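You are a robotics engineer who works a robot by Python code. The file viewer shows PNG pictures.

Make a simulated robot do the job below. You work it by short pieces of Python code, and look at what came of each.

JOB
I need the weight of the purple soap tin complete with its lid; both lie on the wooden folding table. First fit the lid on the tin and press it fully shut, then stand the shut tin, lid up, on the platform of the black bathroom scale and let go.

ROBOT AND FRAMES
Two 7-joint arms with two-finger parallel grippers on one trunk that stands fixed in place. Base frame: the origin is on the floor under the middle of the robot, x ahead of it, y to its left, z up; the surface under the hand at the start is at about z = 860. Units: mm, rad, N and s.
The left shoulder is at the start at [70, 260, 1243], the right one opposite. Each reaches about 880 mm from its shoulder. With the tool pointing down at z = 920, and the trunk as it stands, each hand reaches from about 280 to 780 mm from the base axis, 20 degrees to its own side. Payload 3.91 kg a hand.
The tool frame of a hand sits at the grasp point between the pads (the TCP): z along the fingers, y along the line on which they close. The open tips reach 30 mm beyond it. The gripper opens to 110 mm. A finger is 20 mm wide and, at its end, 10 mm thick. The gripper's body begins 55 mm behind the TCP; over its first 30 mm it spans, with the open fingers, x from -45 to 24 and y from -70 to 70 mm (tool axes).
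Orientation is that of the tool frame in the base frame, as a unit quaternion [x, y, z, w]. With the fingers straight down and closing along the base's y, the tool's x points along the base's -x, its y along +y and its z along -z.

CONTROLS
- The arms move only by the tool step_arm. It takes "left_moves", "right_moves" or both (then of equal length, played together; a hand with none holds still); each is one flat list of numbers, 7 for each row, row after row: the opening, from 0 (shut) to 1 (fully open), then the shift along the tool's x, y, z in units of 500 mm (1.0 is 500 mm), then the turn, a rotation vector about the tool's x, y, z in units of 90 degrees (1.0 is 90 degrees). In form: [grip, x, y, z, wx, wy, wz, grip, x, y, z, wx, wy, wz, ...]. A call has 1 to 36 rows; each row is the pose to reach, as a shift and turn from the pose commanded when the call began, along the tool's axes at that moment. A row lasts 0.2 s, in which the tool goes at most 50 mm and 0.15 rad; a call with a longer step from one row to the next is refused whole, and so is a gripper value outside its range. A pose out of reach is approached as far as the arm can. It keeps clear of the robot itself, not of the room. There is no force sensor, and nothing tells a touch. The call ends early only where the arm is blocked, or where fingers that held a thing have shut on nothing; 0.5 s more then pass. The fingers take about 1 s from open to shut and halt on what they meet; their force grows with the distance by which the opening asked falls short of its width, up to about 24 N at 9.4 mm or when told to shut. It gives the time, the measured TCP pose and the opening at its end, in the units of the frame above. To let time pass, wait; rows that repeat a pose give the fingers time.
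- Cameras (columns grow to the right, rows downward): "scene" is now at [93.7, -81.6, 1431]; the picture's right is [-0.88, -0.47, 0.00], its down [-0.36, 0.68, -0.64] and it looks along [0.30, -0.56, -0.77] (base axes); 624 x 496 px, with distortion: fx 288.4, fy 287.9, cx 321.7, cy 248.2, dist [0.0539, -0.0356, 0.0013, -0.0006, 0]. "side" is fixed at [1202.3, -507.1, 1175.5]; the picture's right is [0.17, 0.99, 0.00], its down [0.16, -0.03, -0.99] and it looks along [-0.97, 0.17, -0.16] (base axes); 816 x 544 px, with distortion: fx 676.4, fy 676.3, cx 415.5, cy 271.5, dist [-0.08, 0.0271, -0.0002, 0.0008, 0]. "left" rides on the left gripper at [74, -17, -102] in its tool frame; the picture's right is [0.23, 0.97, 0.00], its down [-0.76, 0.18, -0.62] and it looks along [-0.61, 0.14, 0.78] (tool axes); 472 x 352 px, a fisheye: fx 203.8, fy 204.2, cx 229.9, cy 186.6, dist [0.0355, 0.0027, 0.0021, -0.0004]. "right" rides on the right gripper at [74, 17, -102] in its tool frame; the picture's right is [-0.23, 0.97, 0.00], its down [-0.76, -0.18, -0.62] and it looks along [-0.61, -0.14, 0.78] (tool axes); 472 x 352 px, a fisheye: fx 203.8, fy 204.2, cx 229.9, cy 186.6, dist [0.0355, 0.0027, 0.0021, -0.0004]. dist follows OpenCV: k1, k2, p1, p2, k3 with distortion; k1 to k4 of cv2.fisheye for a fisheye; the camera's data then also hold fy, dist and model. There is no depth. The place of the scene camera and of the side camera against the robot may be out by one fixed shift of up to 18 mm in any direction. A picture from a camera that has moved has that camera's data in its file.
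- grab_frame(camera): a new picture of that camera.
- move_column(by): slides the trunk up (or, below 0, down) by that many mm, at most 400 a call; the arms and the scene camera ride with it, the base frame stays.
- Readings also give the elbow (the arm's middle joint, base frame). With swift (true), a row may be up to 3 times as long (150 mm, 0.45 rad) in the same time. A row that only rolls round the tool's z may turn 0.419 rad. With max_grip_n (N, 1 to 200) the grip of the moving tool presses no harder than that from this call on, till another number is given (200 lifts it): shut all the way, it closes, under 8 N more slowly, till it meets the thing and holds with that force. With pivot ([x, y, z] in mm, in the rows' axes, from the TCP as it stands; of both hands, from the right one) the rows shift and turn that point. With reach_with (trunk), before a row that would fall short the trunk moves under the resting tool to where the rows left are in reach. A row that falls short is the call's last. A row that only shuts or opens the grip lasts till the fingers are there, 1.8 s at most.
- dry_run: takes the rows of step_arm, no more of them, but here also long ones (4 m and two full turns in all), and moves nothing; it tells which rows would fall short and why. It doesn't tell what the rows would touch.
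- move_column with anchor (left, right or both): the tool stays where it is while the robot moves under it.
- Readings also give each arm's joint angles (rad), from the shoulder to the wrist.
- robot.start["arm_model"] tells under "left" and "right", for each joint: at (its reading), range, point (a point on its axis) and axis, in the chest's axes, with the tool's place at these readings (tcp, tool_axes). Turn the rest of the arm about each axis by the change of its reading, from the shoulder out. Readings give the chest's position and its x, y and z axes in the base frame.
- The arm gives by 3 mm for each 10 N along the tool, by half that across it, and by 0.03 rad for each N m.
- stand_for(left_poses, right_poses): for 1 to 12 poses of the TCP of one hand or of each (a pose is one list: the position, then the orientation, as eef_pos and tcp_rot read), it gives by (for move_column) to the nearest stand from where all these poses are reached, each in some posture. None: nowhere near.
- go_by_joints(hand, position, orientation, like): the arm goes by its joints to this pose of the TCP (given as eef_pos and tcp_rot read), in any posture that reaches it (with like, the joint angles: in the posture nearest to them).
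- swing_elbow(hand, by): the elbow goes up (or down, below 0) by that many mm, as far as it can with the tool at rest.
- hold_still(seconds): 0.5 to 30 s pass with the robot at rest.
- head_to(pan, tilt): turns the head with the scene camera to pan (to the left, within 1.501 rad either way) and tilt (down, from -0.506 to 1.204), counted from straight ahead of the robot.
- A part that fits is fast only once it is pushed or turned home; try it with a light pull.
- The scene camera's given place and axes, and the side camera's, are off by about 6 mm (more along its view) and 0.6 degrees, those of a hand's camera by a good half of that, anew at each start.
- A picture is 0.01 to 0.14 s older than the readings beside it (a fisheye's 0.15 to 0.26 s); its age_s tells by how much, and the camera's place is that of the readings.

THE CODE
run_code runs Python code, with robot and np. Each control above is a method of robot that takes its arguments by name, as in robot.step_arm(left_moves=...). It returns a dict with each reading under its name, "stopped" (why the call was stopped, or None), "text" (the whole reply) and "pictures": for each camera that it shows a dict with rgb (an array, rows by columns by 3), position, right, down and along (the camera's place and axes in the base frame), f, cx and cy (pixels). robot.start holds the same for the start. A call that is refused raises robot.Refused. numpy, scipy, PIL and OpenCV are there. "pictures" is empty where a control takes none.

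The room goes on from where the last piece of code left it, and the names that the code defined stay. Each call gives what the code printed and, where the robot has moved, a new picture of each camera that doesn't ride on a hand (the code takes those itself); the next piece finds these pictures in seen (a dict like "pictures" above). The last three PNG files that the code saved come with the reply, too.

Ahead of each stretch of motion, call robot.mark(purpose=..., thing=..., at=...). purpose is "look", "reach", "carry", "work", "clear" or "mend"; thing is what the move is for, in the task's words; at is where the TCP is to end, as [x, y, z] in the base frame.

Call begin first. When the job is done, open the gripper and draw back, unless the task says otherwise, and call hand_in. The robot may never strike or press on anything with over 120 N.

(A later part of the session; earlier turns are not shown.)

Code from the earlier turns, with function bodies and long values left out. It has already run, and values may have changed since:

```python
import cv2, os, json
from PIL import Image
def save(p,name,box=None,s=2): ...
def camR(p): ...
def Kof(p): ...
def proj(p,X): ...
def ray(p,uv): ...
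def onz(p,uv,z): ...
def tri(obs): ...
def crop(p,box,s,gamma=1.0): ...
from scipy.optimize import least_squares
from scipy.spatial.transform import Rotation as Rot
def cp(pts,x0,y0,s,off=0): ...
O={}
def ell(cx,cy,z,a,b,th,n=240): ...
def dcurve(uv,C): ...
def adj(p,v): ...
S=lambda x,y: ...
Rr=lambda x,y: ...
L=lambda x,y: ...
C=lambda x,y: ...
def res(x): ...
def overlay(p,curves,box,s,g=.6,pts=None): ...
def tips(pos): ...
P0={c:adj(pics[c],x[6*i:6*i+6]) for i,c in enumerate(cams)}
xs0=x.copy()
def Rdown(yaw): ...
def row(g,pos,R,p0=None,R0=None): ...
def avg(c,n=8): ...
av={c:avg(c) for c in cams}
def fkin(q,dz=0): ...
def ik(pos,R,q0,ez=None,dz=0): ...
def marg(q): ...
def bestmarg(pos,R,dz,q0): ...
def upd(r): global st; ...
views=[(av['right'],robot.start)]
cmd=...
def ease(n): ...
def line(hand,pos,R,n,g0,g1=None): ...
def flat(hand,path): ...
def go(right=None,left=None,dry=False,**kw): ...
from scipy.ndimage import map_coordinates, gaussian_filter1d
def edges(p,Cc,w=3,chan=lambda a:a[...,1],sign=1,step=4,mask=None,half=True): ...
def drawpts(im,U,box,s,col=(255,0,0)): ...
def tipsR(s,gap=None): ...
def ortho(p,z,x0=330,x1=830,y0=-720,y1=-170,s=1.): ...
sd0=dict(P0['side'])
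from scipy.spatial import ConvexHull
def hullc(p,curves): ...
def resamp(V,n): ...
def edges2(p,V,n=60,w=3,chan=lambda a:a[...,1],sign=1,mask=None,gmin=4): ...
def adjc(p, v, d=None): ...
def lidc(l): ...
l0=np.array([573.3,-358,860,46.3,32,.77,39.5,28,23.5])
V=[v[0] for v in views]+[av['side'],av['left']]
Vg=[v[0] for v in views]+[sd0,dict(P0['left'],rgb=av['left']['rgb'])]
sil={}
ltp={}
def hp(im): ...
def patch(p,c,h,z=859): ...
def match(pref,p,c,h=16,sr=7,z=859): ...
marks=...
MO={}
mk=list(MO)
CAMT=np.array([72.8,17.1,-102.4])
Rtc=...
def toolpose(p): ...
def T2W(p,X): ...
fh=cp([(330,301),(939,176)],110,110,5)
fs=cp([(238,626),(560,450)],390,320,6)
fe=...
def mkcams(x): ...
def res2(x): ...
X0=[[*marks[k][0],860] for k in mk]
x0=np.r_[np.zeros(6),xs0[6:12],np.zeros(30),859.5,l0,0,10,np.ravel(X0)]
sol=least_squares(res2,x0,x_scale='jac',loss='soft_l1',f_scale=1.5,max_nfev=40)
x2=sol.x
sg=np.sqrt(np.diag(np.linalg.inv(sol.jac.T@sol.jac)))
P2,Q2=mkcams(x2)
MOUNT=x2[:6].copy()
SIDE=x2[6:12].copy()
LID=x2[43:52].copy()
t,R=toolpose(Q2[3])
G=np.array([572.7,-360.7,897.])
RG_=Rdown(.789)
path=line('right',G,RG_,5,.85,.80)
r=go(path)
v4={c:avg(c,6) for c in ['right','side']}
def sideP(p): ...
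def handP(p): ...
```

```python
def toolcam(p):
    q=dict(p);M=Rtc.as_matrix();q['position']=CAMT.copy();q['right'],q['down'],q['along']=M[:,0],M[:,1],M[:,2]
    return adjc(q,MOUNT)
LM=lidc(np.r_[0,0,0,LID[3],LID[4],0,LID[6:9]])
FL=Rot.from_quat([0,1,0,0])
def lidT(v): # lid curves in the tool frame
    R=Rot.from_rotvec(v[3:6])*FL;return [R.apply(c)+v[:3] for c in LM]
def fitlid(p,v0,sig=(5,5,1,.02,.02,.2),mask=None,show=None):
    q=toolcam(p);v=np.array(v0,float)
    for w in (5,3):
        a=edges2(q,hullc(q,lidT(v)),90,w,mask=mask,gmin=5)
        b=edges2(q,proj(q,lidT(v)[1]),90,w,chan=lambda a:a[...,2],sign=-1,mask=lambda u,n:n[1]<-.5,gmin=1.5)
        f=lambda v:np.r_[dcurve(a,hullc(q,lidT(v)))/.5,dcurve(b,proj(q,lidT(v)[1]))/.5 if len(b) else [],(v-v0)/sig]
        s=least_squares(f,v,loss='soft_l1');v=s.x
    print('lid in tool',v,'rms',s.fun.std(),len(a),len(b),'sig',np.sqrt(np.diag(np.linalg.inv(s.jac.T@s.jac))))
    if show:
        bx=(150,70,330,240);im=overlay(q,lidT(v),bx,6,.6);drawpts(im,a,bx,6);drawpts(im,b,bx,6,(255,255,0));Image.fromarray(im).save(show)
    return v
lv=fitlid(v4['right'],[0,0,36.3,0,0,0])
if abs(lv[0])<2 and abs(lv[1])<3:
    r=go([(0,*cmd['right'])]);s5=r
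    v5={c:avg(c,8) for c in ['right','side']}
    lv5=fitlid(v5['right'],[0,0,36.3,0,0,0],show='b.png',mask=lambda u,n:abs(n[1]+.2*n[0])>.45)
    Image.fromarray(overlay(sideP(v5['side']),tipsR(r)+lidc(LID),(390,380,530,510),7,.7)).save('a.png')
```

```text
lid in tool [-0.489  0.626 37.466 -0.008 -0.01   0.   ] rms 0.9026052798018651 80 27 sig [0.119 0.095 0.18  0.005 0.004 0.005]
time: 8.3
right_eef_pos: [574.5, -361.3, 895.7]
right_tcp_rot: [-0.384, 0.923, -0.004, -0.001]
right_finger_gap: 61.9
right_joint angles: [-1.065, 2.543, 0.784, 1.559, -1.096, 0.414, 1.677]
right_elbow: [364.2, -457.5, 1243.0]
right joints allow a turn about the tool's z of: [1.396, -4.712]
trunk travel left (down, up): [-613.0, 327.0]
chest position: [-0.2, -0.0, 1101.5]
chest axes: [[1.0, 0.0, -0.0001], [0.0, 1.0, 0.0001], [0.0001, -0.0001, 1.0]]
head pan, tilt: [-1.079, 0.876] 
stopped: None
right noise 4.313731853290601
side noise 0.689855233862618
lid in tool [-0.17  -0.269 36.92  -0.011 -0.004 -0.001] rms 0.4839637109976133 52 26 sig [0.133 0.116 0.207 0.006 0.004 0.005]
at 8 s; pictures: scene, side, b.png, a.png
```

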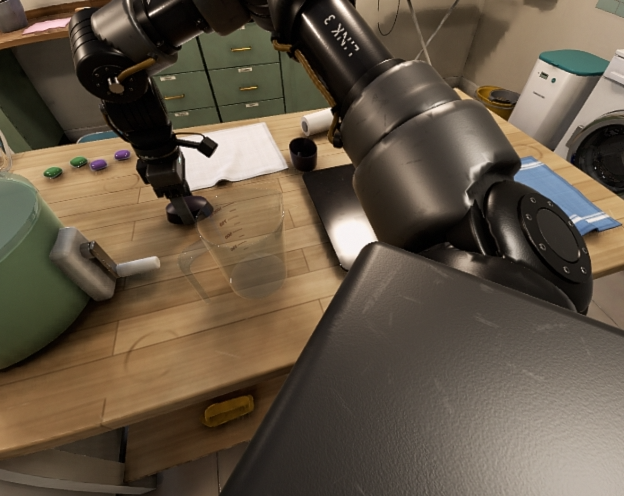

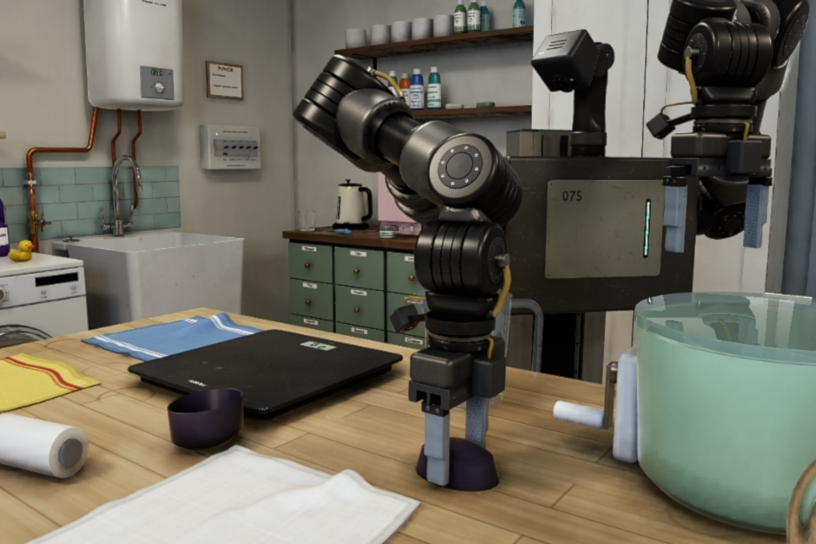

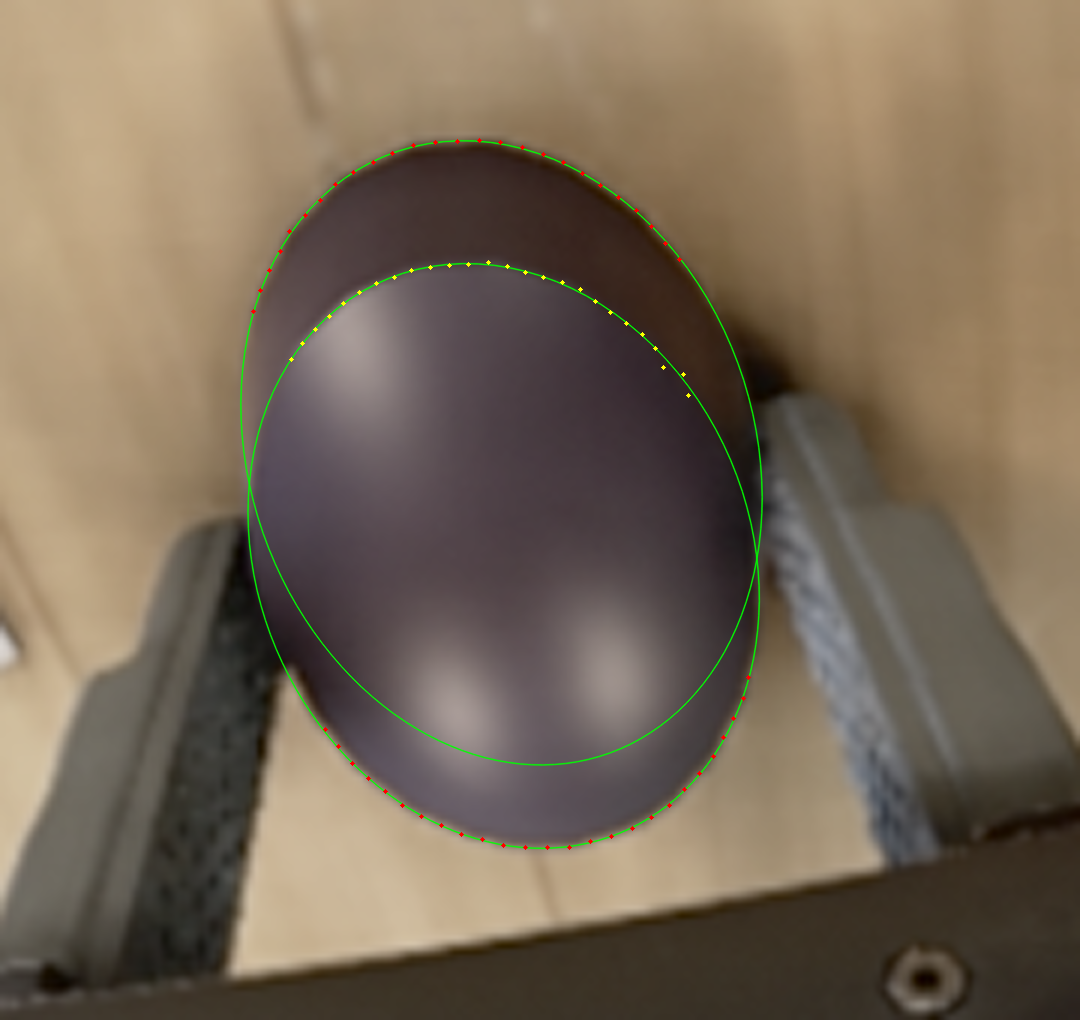

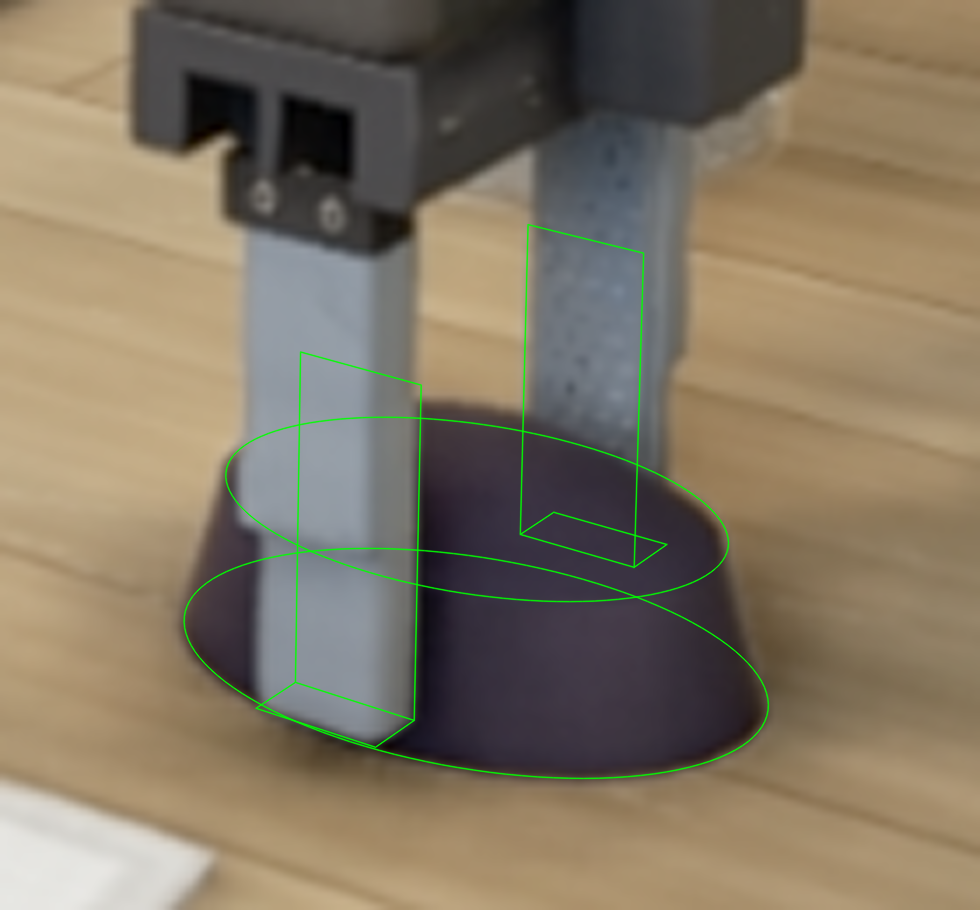

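```python
TIN=np.array([451.5,-624.5,909.3,46.2,32.3,-.776])
q=toolcam(v5['right']);cs=[]
for p,y in [([505,-520,985],-.35),([510,-540,985],-.6),([505,-550,985],-.7),([520,-480,985],-.1)]:
    cs.append(Rdown(y).inv().apply(ell(*TIN)-p));print(cs[-1].mean(0),proj(q,cs[-1].mean(0))*3)
Image.fromarray(overlay(q,cs,(0,0,472,352),3,.7)).save('a.png')
```

```text
[  14.249 -116.589   75.7  ] [[364.552 445.635]]
[   0.381 -102.806   75.7  ] [[413.172 468.681]]
[ -7.266 -91.461  75.7  ] [[449.26  479.001]]
[  53.582 -150.737   75.7  ] [[244.209 378.968]]
at 8 s; pictures: a.png
```

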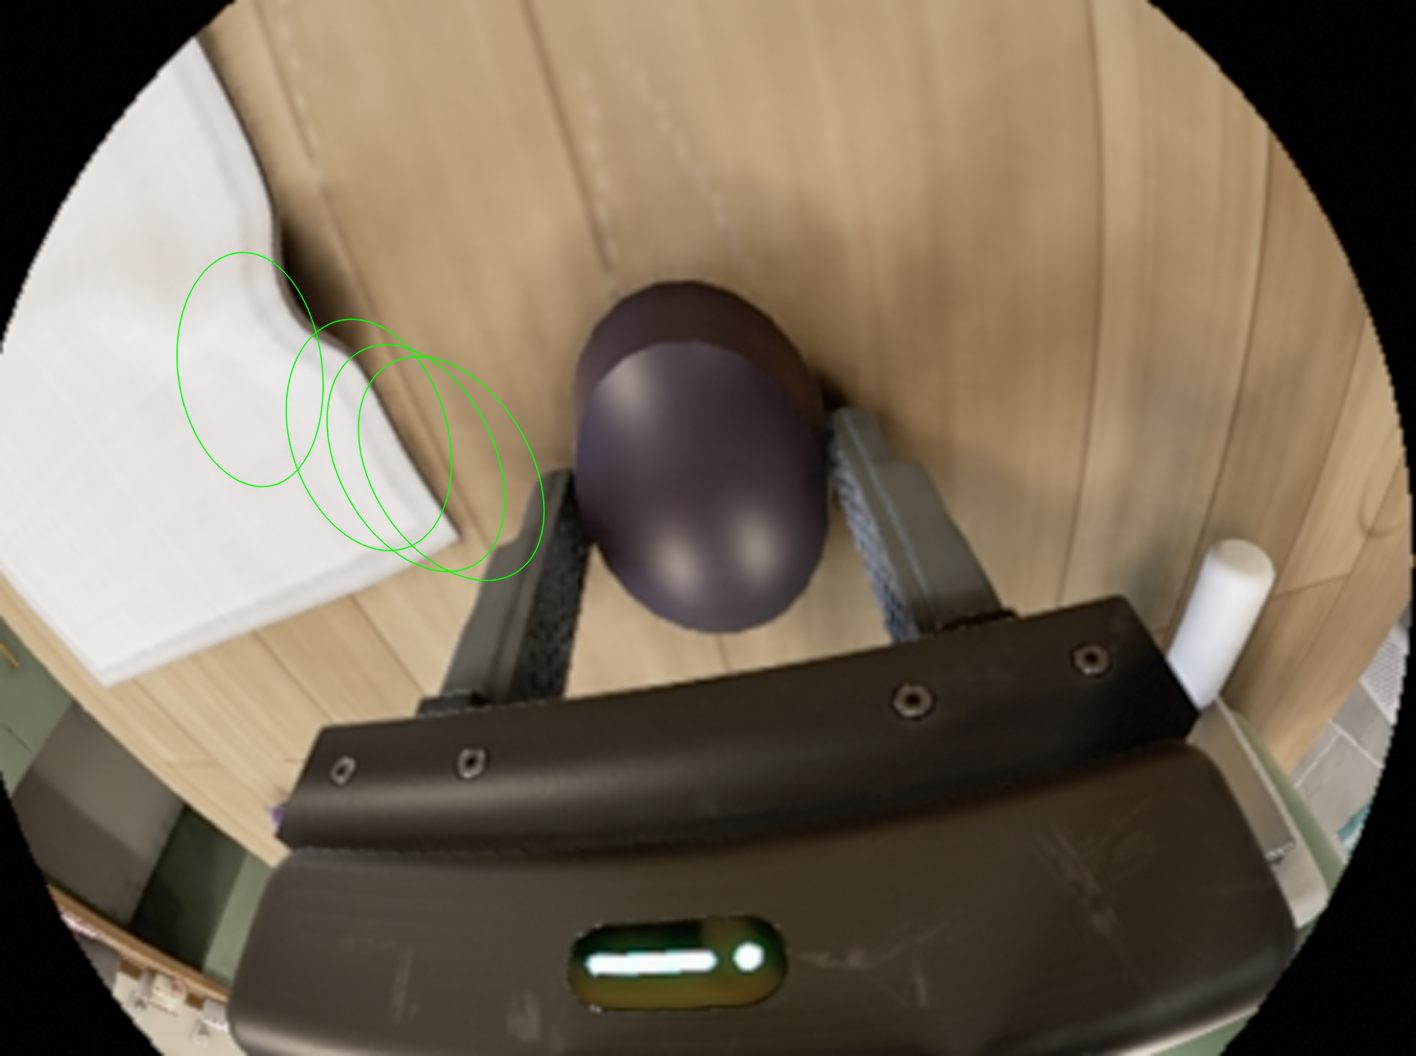

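```python
from math import comb
def bez(ctrl,R1,n,g0,g1=None,rot_from=0.0,hand='right',ez=ease):
    p0,R0=cmd[hand];Cp=np.array([p0]+list(ctrl),float);m=len(Cp)-1;g1=g0 if g1 is None else g1
    rv=(R0.inv()*R1).as_rotvec();o=[]
    for s in ez(n):
        p=sum(comb(m,k)*s**k*(1-s)**(m-k)*Cp[k] for k in range(m+1));u=max(0,(s-rot_from)/(1-rot_from))
        o.append((g0+(g1-g0)*s,p,R0*Rot.from_rotvec(rv*u)))
    return o
def steps(path,hand='right'):
    P=[cmd[hand]]+[(p,R) for g,p,R in path]
    return [(round(float(np.linalg.norm(b[0]-a[0])),1),round(float((a[1].inv()*b[1]).magnitude()),3)) for a,b in zip(P,P[1:])]
path=bez([[572.7,-361,965],[550,-430,982],[507,-536,980]],Rdown(-.55),14,0,rot_from=.08)
print(steps(path));go(path,dry=True)
robot.mark(purpose='carry',thing='lid of the purple soap tin',at=[451.5,-624.5,946])
r=go(path);s6=r
v6={c:avg(c,10) for c in ['right','side','scene']}
lv6=fitlid(v6['right'],lv5,sig=(5,5,3,.1,.1,.2),mask=lambda u,n:abs(n[1]+.2*n[0])>.45)
def lidW(p,lv): return [T2W(p,c) for c in lidT(lv)]
Image.fromarray(overlay(handP(v6['right']),[ell(*TIN)]+lidW(v6['right'],lv6),(60,40,340,240),5,.6)).save('a.png')
Image.fromarray(crop(v6['side'],(150,300,350,460),7,.55)).save('b.png')
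```

```text
[(6.9, 0.0), (9.7, 0.009), (11.6, 0.096), (13.1, 0.112), (14.6, 0.125), (16.4, 0.133), (18.6, 0.137), (20.8, 0.137), (22.4, 0.133), (23.1, 0.125), (22.6, 0.112), (20.5, 0.096), (16.9, 0.075), (11.7, 0.05)]
every row is in reach
time: 11.6
right_eef_pos: [508.2, -535.2, 980.3]
right_tcp_rot: [0.271, 0.963, 0.0, 0.001]
right_finger_gap: 61.9
right_joint angles: [-0.714, 2.304, 0.476, 1.492, -1.23, 0.557, 2.566]
right_elbow: [262.9, -532.4, 1283.7]
right joints allow a turn about the tool's z of: [0.524, -5.76]
trunk travel left (down, up): [-613.0, 327.0]
chest position: [-0.1, -0.1, 1101.1]
chest axes: [[1.0, 0.0, -0.0002], [0.0, 1.0, 0.0002], [0.0002, -0.0002, 1.0]]
head pan, tilt: [-1.079, 0.876] 
stopped: None
right noise 3.1361849670753568
side noise 0.7055088052532569
scene noise 0.7054570621275343
lid in tool [-0.469 -0.226 37.606 -0.024 -0.021 -0.003] rms 0.3542575175514903 50 10 sig [0.16  0.13  0.268 0.01  0.012 0.007]
at 12 s; pictures: scene, side, a.png, b.png
```

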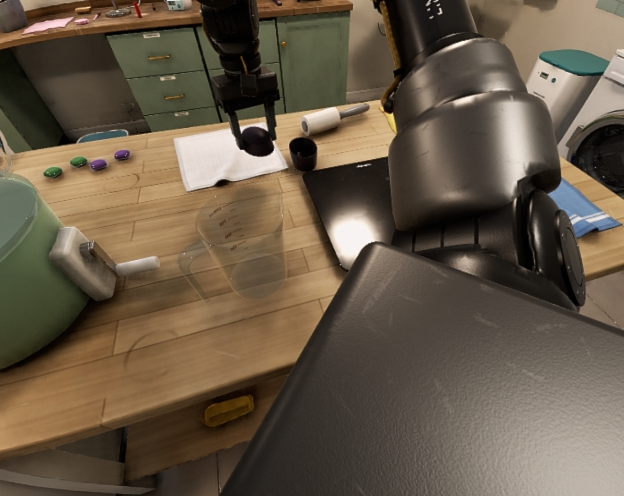

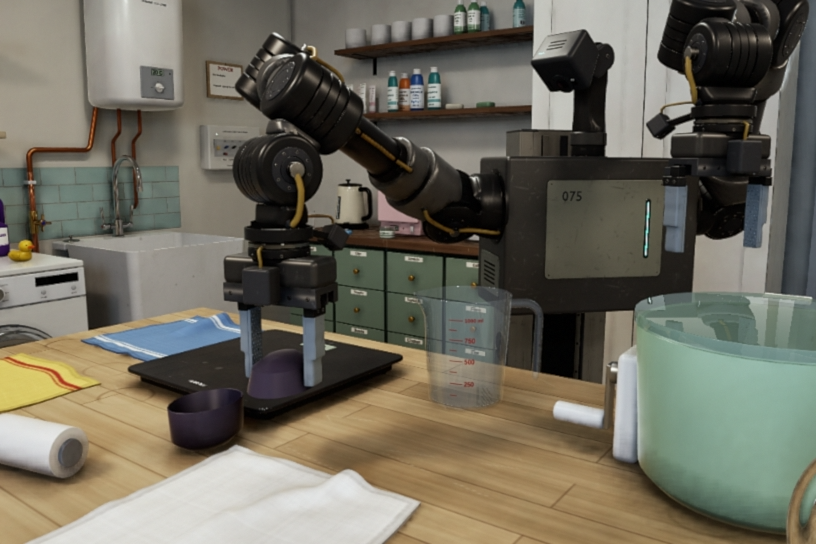

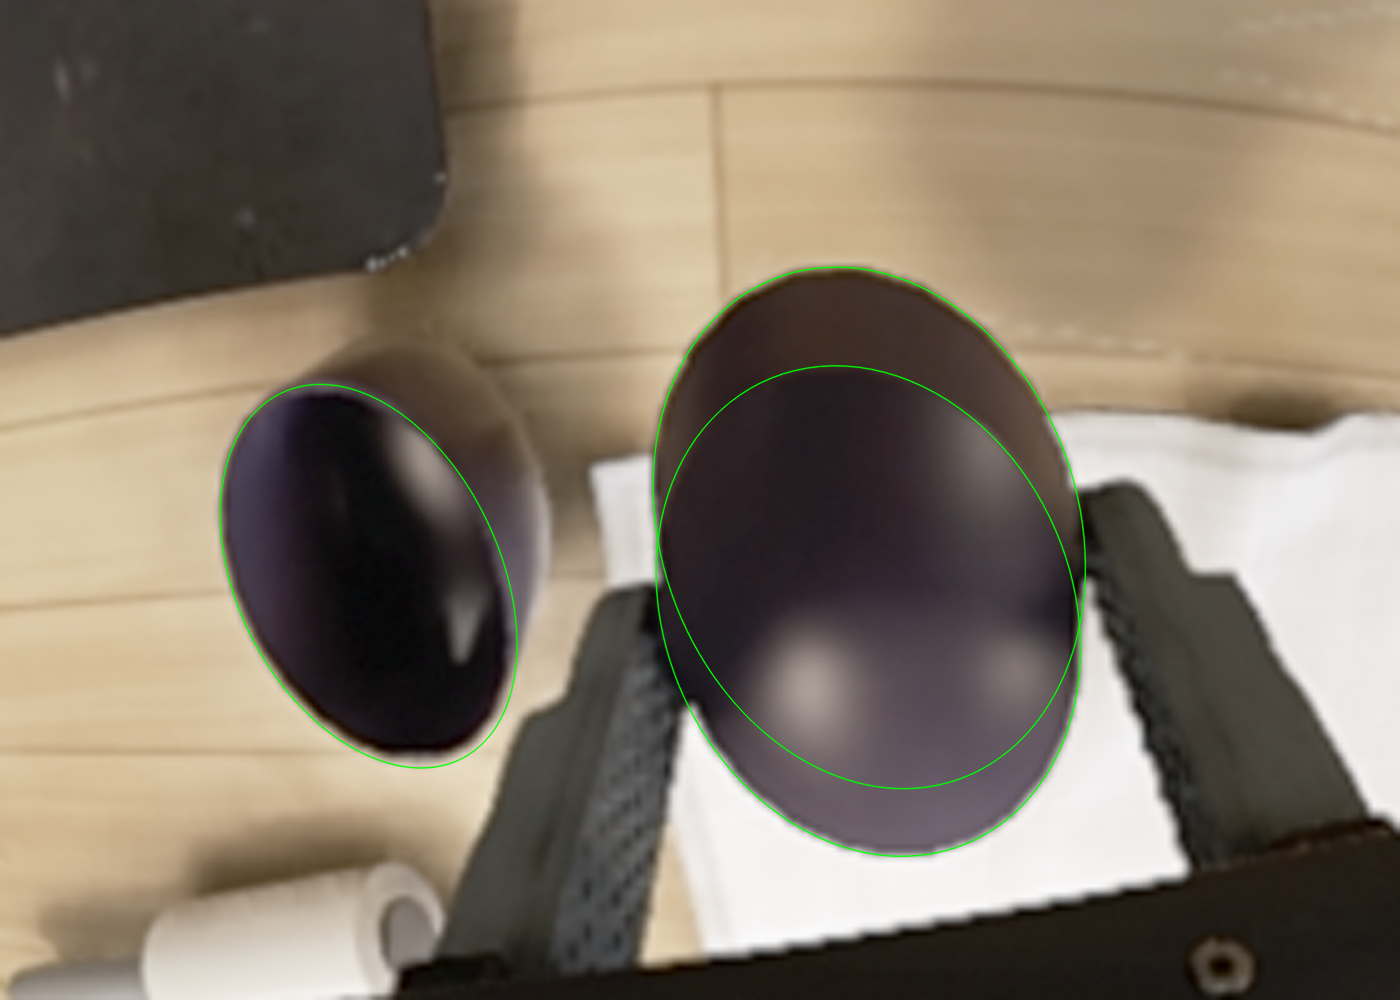

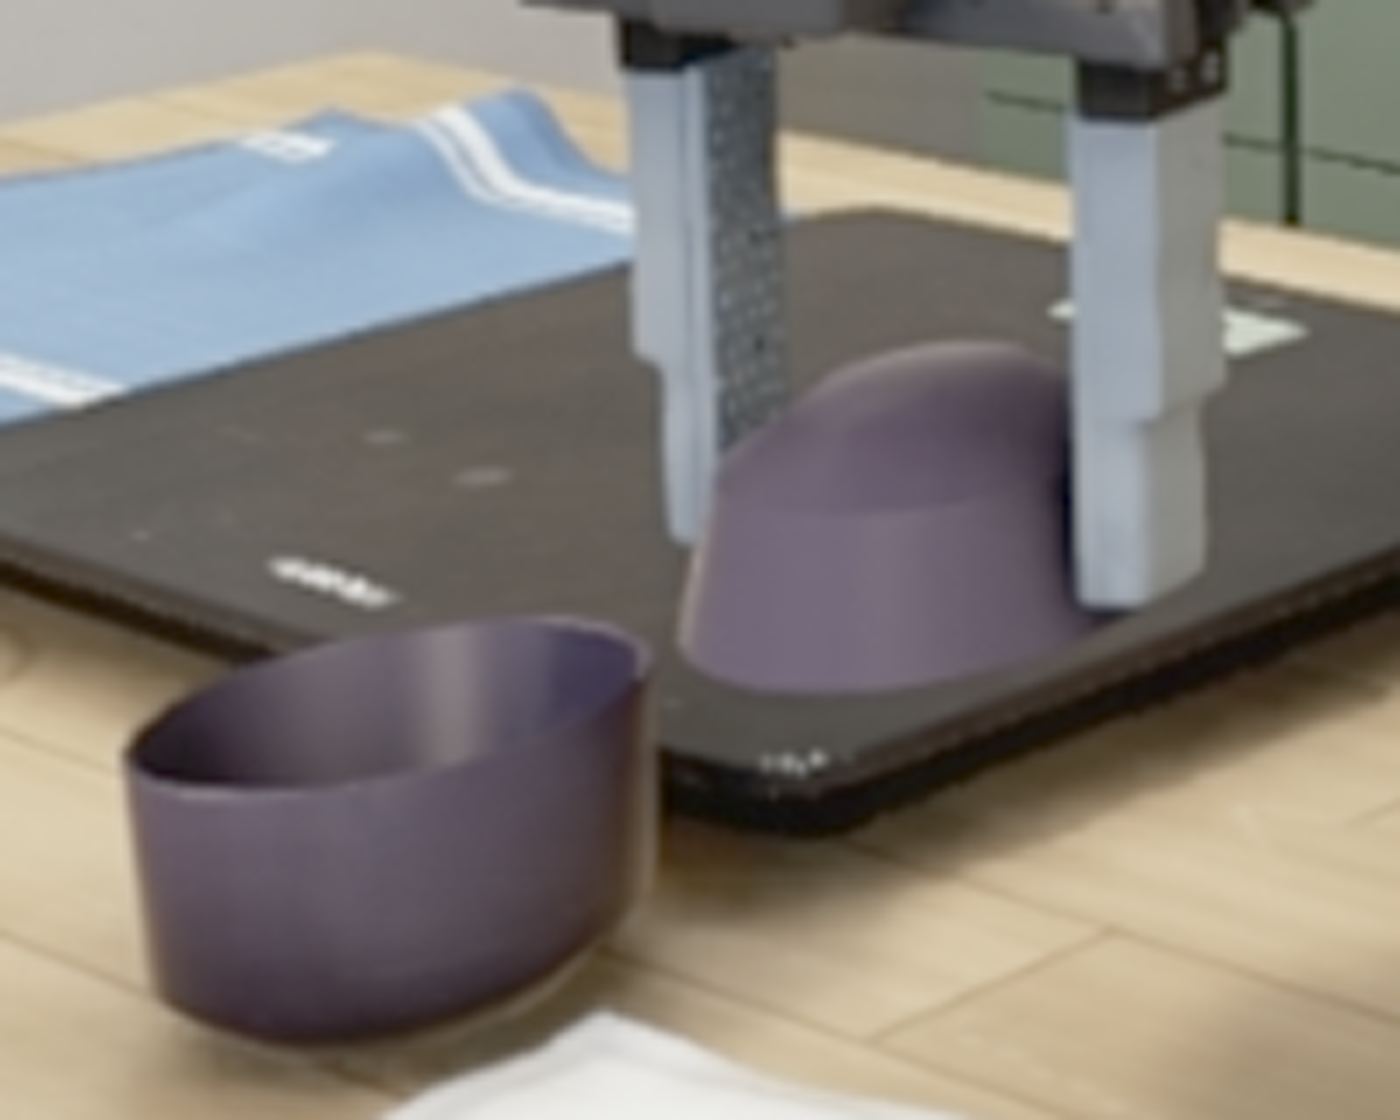

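```python
H6=handP(v6['right']);SD=sideP(v6['side'])
# manual start from the overlay
man=cp([(222,510),(250,415),(320,385),(400,412),(465,490),(505,580),(512,660),(490,725),(420,755),(340,725),(270,650),(235,575)],60,40,5)
s=least_squares(lambda v:np.r_[dcurve(man,proj(H6,ell(*v))),dcurve(O['side','rim'],proj(SD,ell(*v)))],TIN);print(s.x,s.fun.std());T1=s.x
ro={};ri={}
ro['h6']=edges2(H6,proj(H6,ell(*T1)),70,2.5,mask=lambda u,n:(n[0]*.85-n[1]*.5)<-.05,gmin=10)
ri['h6']=edges2(H6,proj(H6,ell(*(T1*[1,1,1,.96,.96,1]))),70,2,mask=lambda u,n:(n[1]<-.75 and n[0]>-.1),gmin=4)
for i in (0,1):
    Pi=P2[i];ro[i]=edges2(Pi,proj(Pi,ell(*T1)),40,3,mask=(lambda u,n:(n[0]*.7-n[1]*.7)<-.1 and (i==0 or n[1]<.6)),gmin=10)
SA=sideP(av['side'])
ro['s']=edges2(SA,proj(SA,ell(*T1)),70,2.5,mask=lambda u,n:(u[0]<184 and n[1]<0),gmin=5)
ro['s2']=edges2(SA,proj(SA,ell(*T1)),70,2.5,chan=lambda a:a[...,2],sign=-1,mask=lambda u,n:(u[0]>200 and n[1]<0),gmin=3)
ri['s']=edges2(SA,proj(SA,ell(*(T1*[1,1,1,.96,.96,1]))),70,2,mask=lambda u,n:(170<u[0]<195 and n[1]>0),gmin=4)
a=drawpts(drawpts(overlay(H6,[],(95,100,180,200),8),ro['h6'],(95,100),8),ri['h6'],(95,100),8,(255,255,0))
b=overlay(SA,[],(155,365,255,465),8)
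for k in('s','s2'):drawpts(b,ro[k],(155,365),8)
drawpts(b,ri['s'],(155,365),8,(255,255,0))
Image.fromarray(np.hstack([a,b])).save('a.png')
# marks in view 6
M6={}
for k in ('T1','T3','T5'):
    c=marks[k][0];d,sc_=match(Vg[4],H6,c);print(k,d,sc_)
    if sc_>.7:M6[k]=proj(H6,[c[0]+d[0],c[1]+d[1],859])[0]
Lw=lidW(v6['right'],lv6)
ls6=edges2(SD,hullc(SD,Lw),70,3,chan=lambda a:a[...,2],sign=-1,mask=lambda u,n:(u[1]>381 and u[0]<300),gmin=3)
lt6=edges2(SD,proj(SD,Lw[1]),50,2.5,chan=lambda a:a[...,0],sign=1,mask=lambda u,n:(n[1]>0 and 262<u[0]<292),gmin=.8)
b=overlay(SD,Lw,(235,335,335,415),12);drawpts(b,ls6,(235,335),12);drawpts(b,lt6,(235,335),12);Image.fromarray(b).save('b.png')
```

```text
[ 450.925 -623.616  909.569   45.736   31.436   -0.766] 0.8513549082552514
T1 [-0.6 -1.3] 0.9545024
T3 [-7.2 -7.2] 0.0
T5 [-7.2 -7.2] 0.0
at 12 s; pictures: a.png, b.png
```

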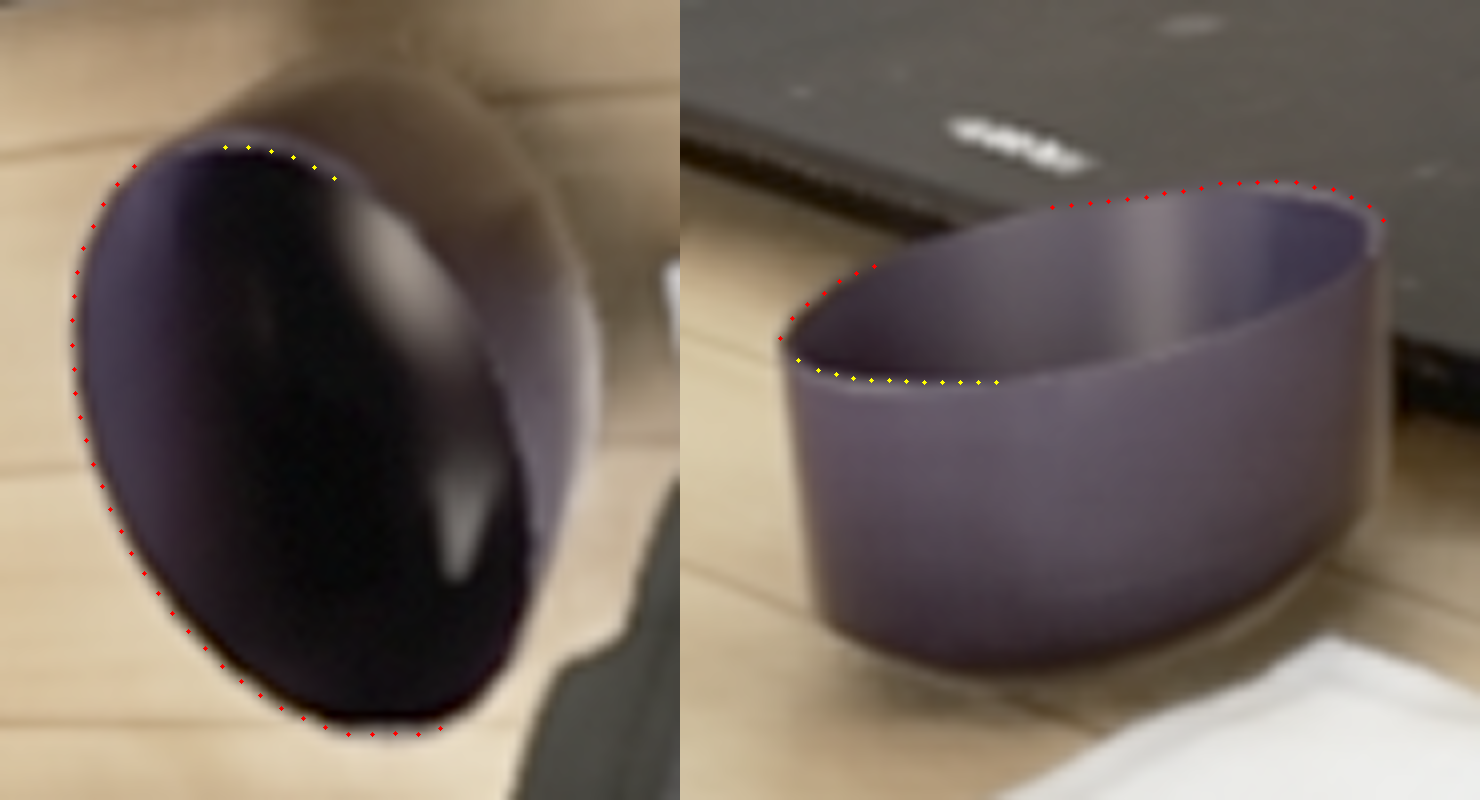

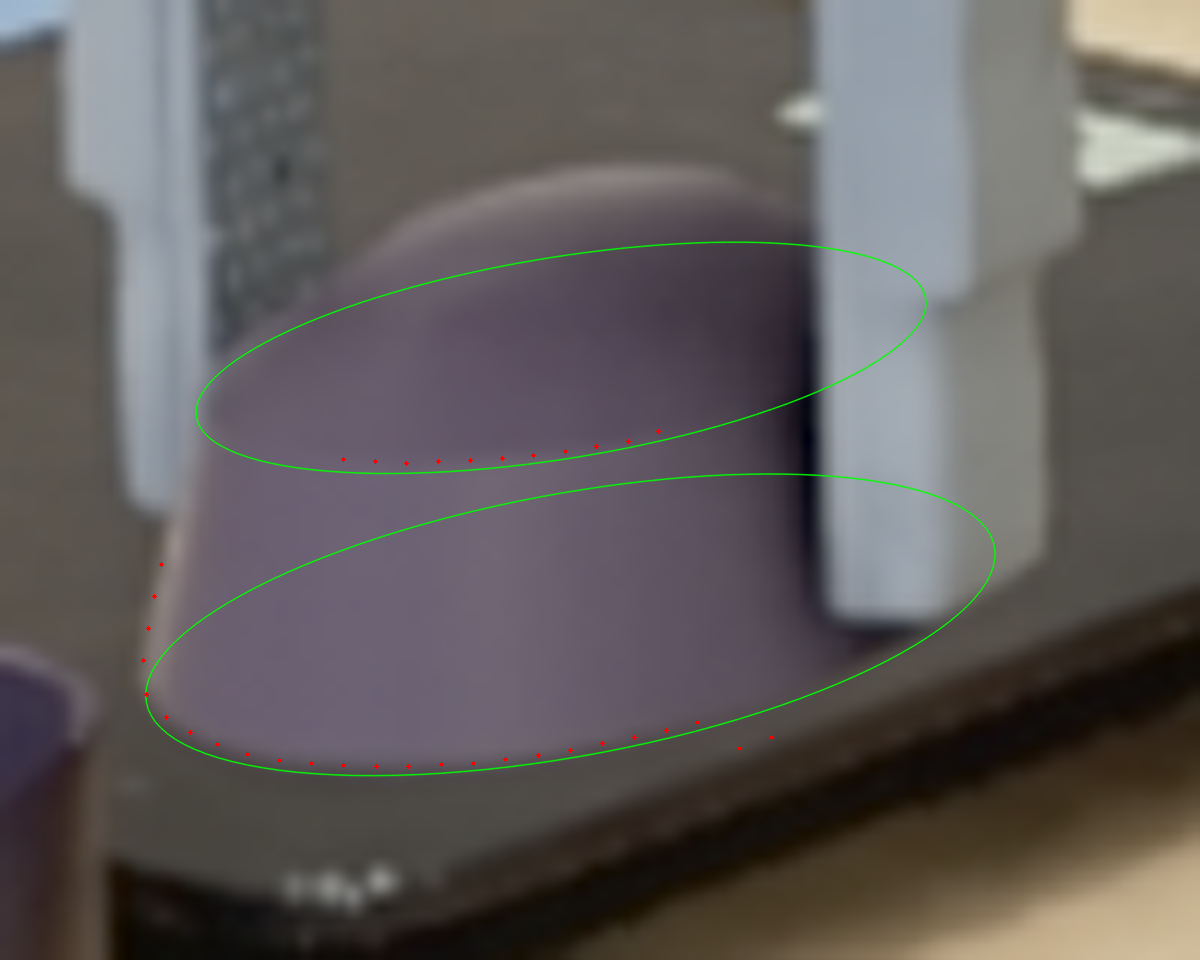

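```python
rih=np.vstack([ri['h6'],cp([(420,245),(470,320),(505,410),(525,500),(528,560)],95,100,8)])
ris=np.vstack([ri['s'],cp([(1100,368),(1200,342),(1290,305),(1350,265),(1370,230),(1330,202)],155,365,8,680)])
ros=np.vstack([ro['s'],ro['s2']])
def f(v):
    t=v[:6];Eo=ell(*t);Ei=ell(*(t*[1,1,1,v[6],v[6],1]));Hh=adj(H6,np.r_[v[7:10],0,0,0]);Ss=adj(SA,np.r_[v[10:13],0,0,0])
    return np.r_[dcurve(ro['h6'],proj(Hh,Eo))/.4,dcurve(rih,proj(Hh,Ei))/.4,dcurve(ros,proj(Ss,Eo))/.4,dcurve(ris,proj(Ss,Ei))/.4,dcurve(ro[0],proj(P2[0],Eo))/.8,dcurve(ro[1],proj(P2[1],Eo))/.8,v[7:13]/.7]
s=least_squares(f,np.r_[T1,.96,np.zeros(6)],loss='soft_l1');print(s.x,s.fun.std(),np.sqrt(np.diag(np.linalg.inv(s.jac.T@s.jac))))
TIN=s.x[:6].copy();TS=s.x[6]
print(toolpose(v6['right'])[0],s6['right_eef_pos'],cmd['right'][0],toolpose(v6['right'])[1].as_quat(),cmd['right'][1].as_quat())
print(toolpose(v5['right'])[0],s5['right_eef_pos'])
# lid pose from hand and side together
q=toolcam(v6['right']);a=edges2(q,hullc(q,lidT(lv6)),90,3,mask=lambda u,n:abs(n[1]+.2*n[0])>.35,gmin=5)
def g(v):
    Lw=[c+v[6:9] for c in lidW(v6['right'],v[:6])]
    return np.r_[dcurve(a,hullc(q,lidT(v[:6])))/.4,dcurve(ls6,hullc(SD,Lw))/.4,dcurve(lt6,proj(SD,Lw[1]))/.4,v[6:9]/1,(v[:6]-lv5)/[1,.5,1,.02,.03,.03]]
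s=least_squares(g,np.r_[lv6,0,0,0],loss='soft_l1');print(s.x,s.fun.std(),np.sqrt(np.diag(np.linalg.inv(s.jac.T@s.jac))));LV=s.x[:6].copy()
```

```text
[ 450.275 -624.403  907.669   46.234   32.283   -0.788    0.949   -0.149    0.79     0.345    0.029   -0.099   -2.105] 0.6351199066336028 [0.472 0.483 0.882 0.246 0.231 0.009 0.008 0.479 0.631 0.686 0.698 0.499 0.913]
[ 508.029 -535.165  979.271] [508.2, -535.2, 980.3] [ 507. -536.  980.] [-0.27  -0.963 -0.001 -0.   ] [ 0.272  0.962  0.    -0.   ]
[ 572.742 -362.518  895.506] [574.5, -361.3, 895.7]
[-0.495 -0.379 37.678 -0.003 -0.022  0.003  0.021 -0.109  1.088] 1.0544968722205186 [0.123 0.085 0.213 0.008 0.01  0.006 0.956 0.228 0.458]
at 12 s; pictures: none, as the robot has not moved
```

```python
cmd['right']=(np.array([508.0,-535.1,979.8]),cmd['right'][1])
Rl=Rot.from_rotvec([-.007,-.015,0]);RT=Rdown(-.785)*Rl.inv()
tgt=np.array([450.4,-624.4,918.5])-RT.apply([-.45,-.3,37.6]);print(tgt)
path=bez([[470,-594,978],[tgt[0],tgt[1],975],tgt],RT,7,0);print(steps(path));go(path,dry=True)
robot.mark(purpose='carry',thing='lid of the purple soap tin',at=[float(tgt[0]),float(tgt[1]),946])
r=go(path);s7=r
v7={c:avg(c,10) for c in ['right','side','scene']}
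print(toolpose(v7['right'])[0],toolpose(v7['right'])[1].as_quat(),RT.as_quat())
Lw=lidW(v7['right'],LV);print(Lw[0][:-1].mean(0))
bx=(170,60,300,230)
Image.fromarray(np.hstack([overlay(handP(v7['right']),[ell(*TIN)]+Lw,bx,6,.5),crop(v7['right'],bx,6,.5)])).save('a.png')
bx=(150,355,260,460)
Image.fromarray(np.hstack([overlay(sideP(v7['side']),[ell(*TIN)]+Lw,bx,7,.5),crop(v7['side'],bx,7,.5)])).save('b.png')
Image.fromarray(crop(v7['scene'],(270,110,340,180),12,.5)).save('c.png')
```

```text
[ 450.879 -624.082  956.099]
[(17.3, 0.02), (25.4, 0.034), (25.6, 0.042), (20.3, 0.044), (13.1, 0.042), (7.8, 0.034), (4.6, 0.02)]
every row is in reach
time: 13.7
right_eef_pos: [450.4, -625.6, 955.1]
right_tcp_rot: [0.379, 0.925, 0.0, -0.006]
right_finger_gap: 61.9
right_joint angles: [-0.604, 2.155, 0.281, 1.436, -1.239, 0.527, 2.564]
right_elbow: [215.4, -573.7, 1265.7]
right joints allow a turn about the tool's z of: [0.524, -5.934]
trunk travel left (down, up): [-613.0, 327.0]
chest position: [-0.2, -0.2, 1101.6]
chest axes: [[1.0, 0.0, -0.0001], [0.0, 1.0, 0.0003], [0.0001, -0.0003, 1.0]]
head pan, tilt: [-1.079, 0.876] 
stopped: None
right noise 5.268557309921526
side noise 0.705107854154894
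scene noise 0.7047143139264227
[ 451.273 -623.595  955.03 ] [-0.379 -0.925 -0.001  0.006] [ 0.382  0.924 -0.    -0.008]
[ 450.972 -623.994  917.35 ]
at 14 s; pictures: scene, side, a.png, b.png, c.png
```

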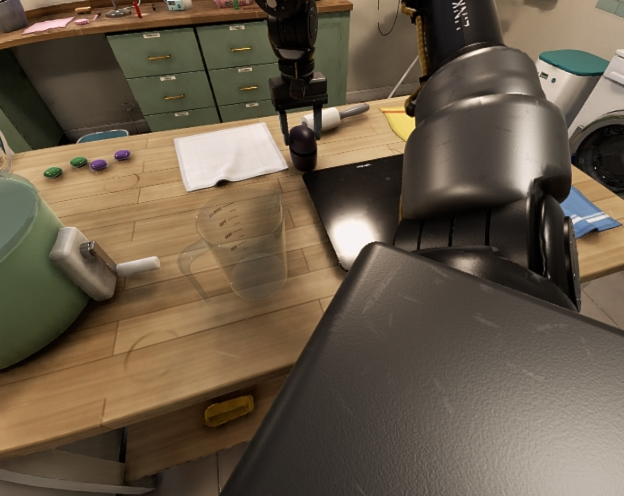

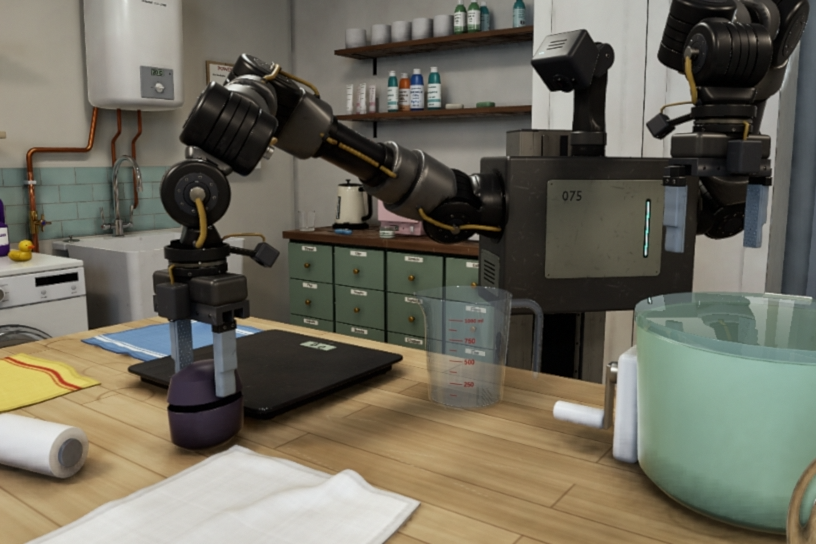

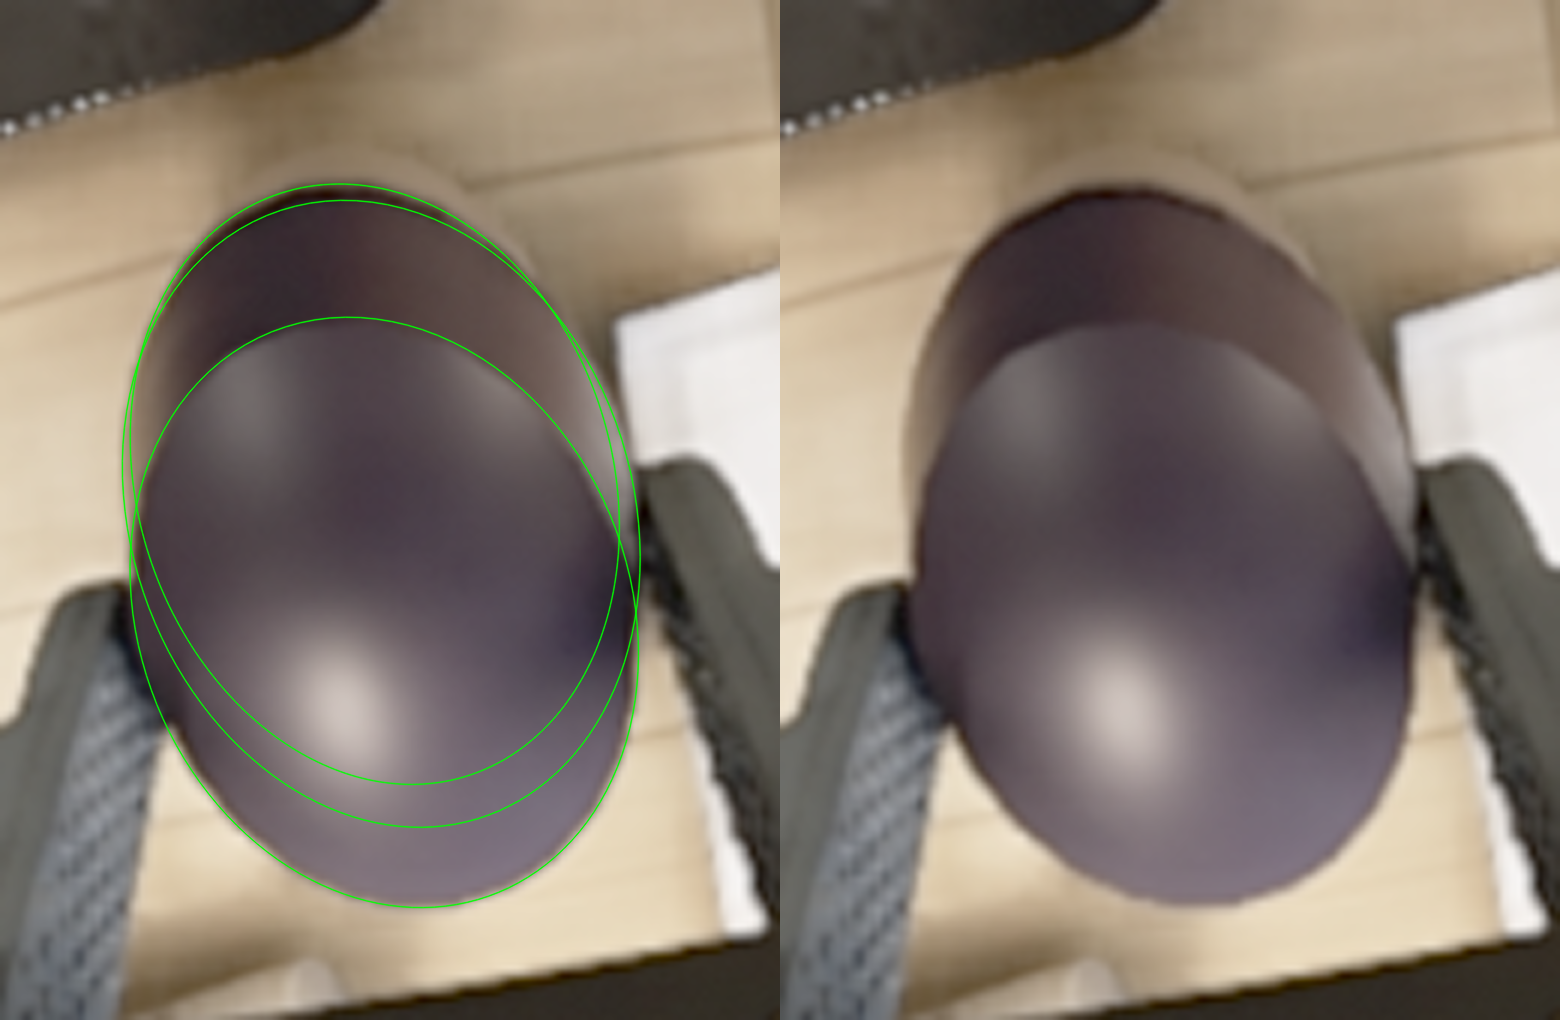

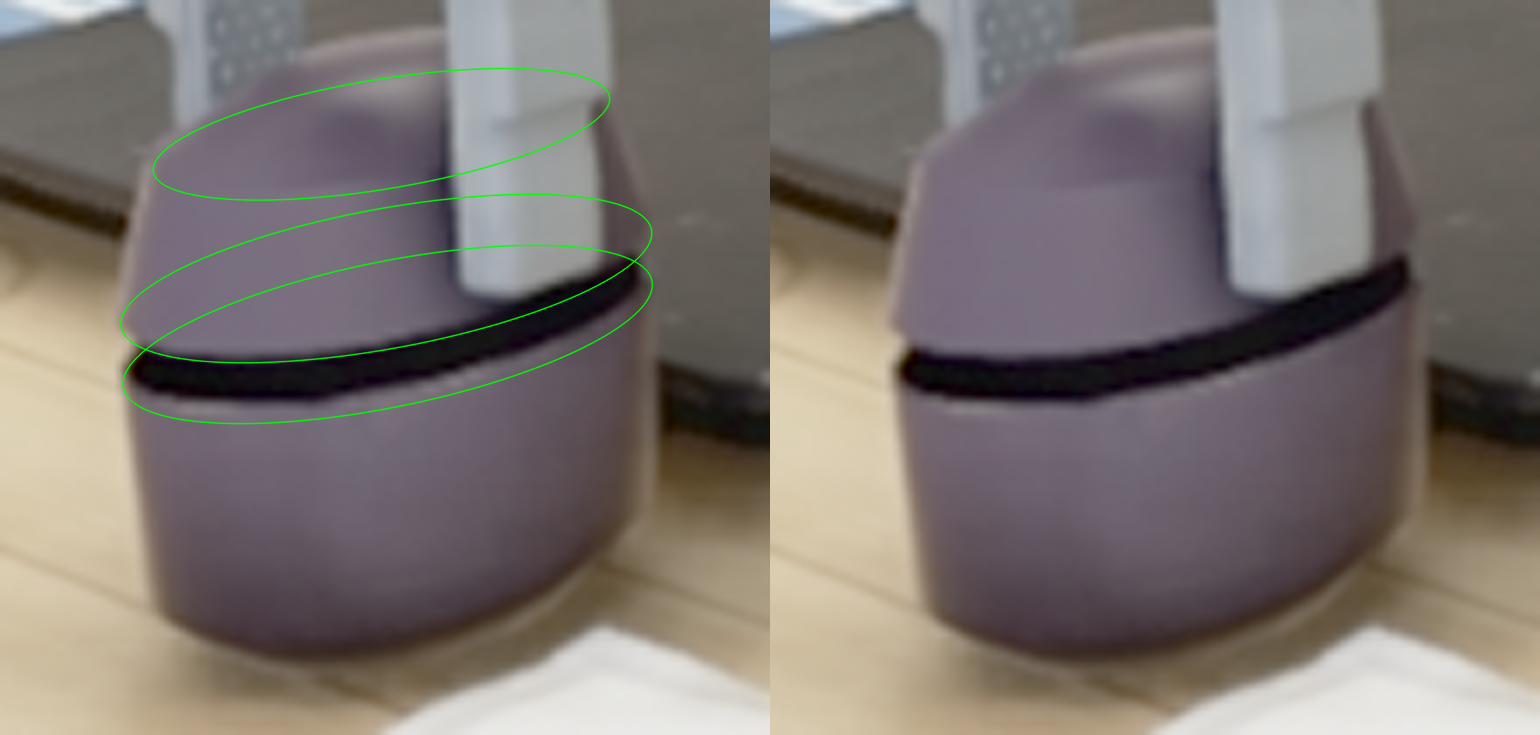

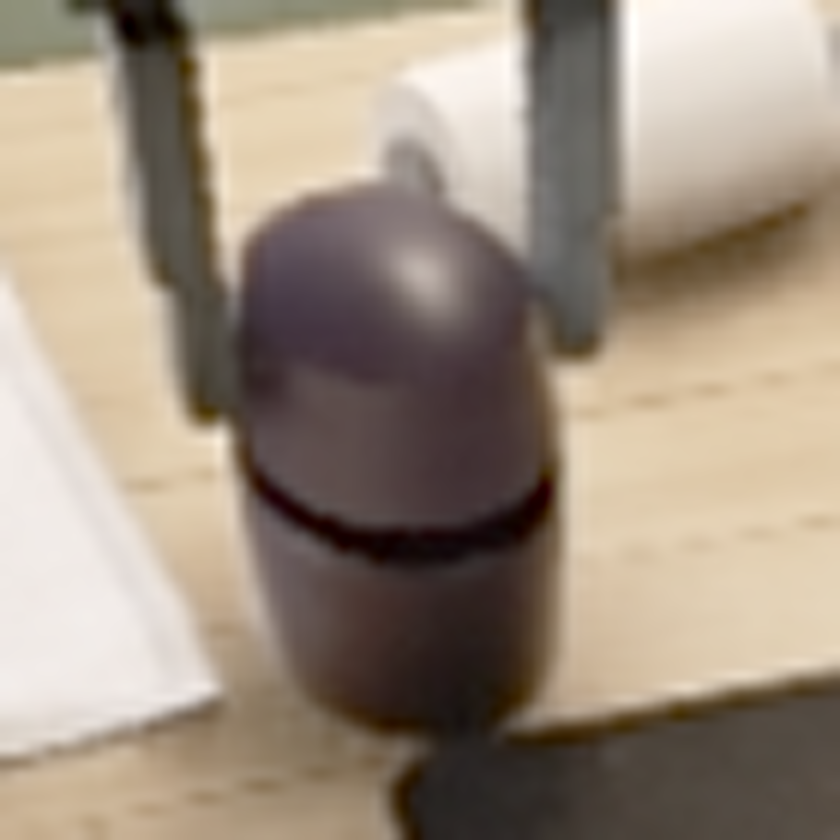

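```python
p0,R0=cmd['right'];PH=p0.copy()
robot.mark(purpose='work',thing='lid of the purple soap tin',at=[float(p0[0]),float(p0[1]),943])
path=[(0,p0+[-.3,-.2,-d],R0) for d in (3,6.5,9.5,12,14.5,16.5,18.5)]
r=go(path);s8=r
def look(r,n=8):
    v={c:avg(c,n) for c in ['right','side','scene']}
    print('tool',toolpose(v['right'])[0],'cmd',cmd['right'][0])
    lv=fitlid(v['right'],LV,sig=(5,5,10,.1,.1,.2),mask=lambda u,n:abs(n[1]+.2*n[0])>.45)
    Lw=lidW(v['right'],lv);print('lid base',Lw[0][:-1].mean(0))
    bx=(170,60,300,230)
    Image.fromarray(np.hstack([overlay(handP(v['right']),[ell(*TIN)]+Lw,bx,5,.5),crop(v['right'],bx,5,.5)])).save('a.png')
    bx=(150,355,260,460)
    Image.fromarray(np.hstack([overlay(sideP(v['side']),[ell(*TIN)],bx,7,.5),crop(v['side'],bx,7,.5)])).save('b.png')
    Image.fromarray(crop(v['scene'],(270,110,340,180),10,.5)).save('c.png')
    return v,lv
v8,lv8=look(r)
```

```text
time: 15.4
right_eef_pos: [450.1, -624.4, 946.2]
right_tcp_rot: [0.382, 0.924, -0.004, -0.002]
right_finger_gap: 61.9
right_joint angles: [-0.625, 2.149, 0.286, 1.443, -1.22, 0.504, 2.578]
right_elbow: [219.5, -573.1, 1260.9]
right joints allow a turn about the tool's z of: [0.524, -6.109]
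trunk travel left (down, up): [-613.0, 327.0]
chest position: [-2.0, 1.2, 1103.3]
chest axes: [[1.0, -0.0003, 0.0016], [0.0003, 1.0, -0.0015], [-0.0016, 0.0015, 1.0]]
head pan, tilt: [-1.079, 0.876] 
stopped: None
right noise 3.2352575852781893
side noise 0.6897506736235121
scene noise 0.6893048450953556
tool [ 450.625 -623.565  945.946] cmd [ 450.579 -624.282  937.599]
lid in tool [ 0.327 -0.197 36.491 -0.012  0.006  0.006] rms 0.595076979674112 50 22 sig [0.155 0.13  0.231 0.008 0.004 0.006]
lid base [ 449.957 -623.57   909.459]
at 15 s; pictures: scene, side, a.png, b.png, c.png
```

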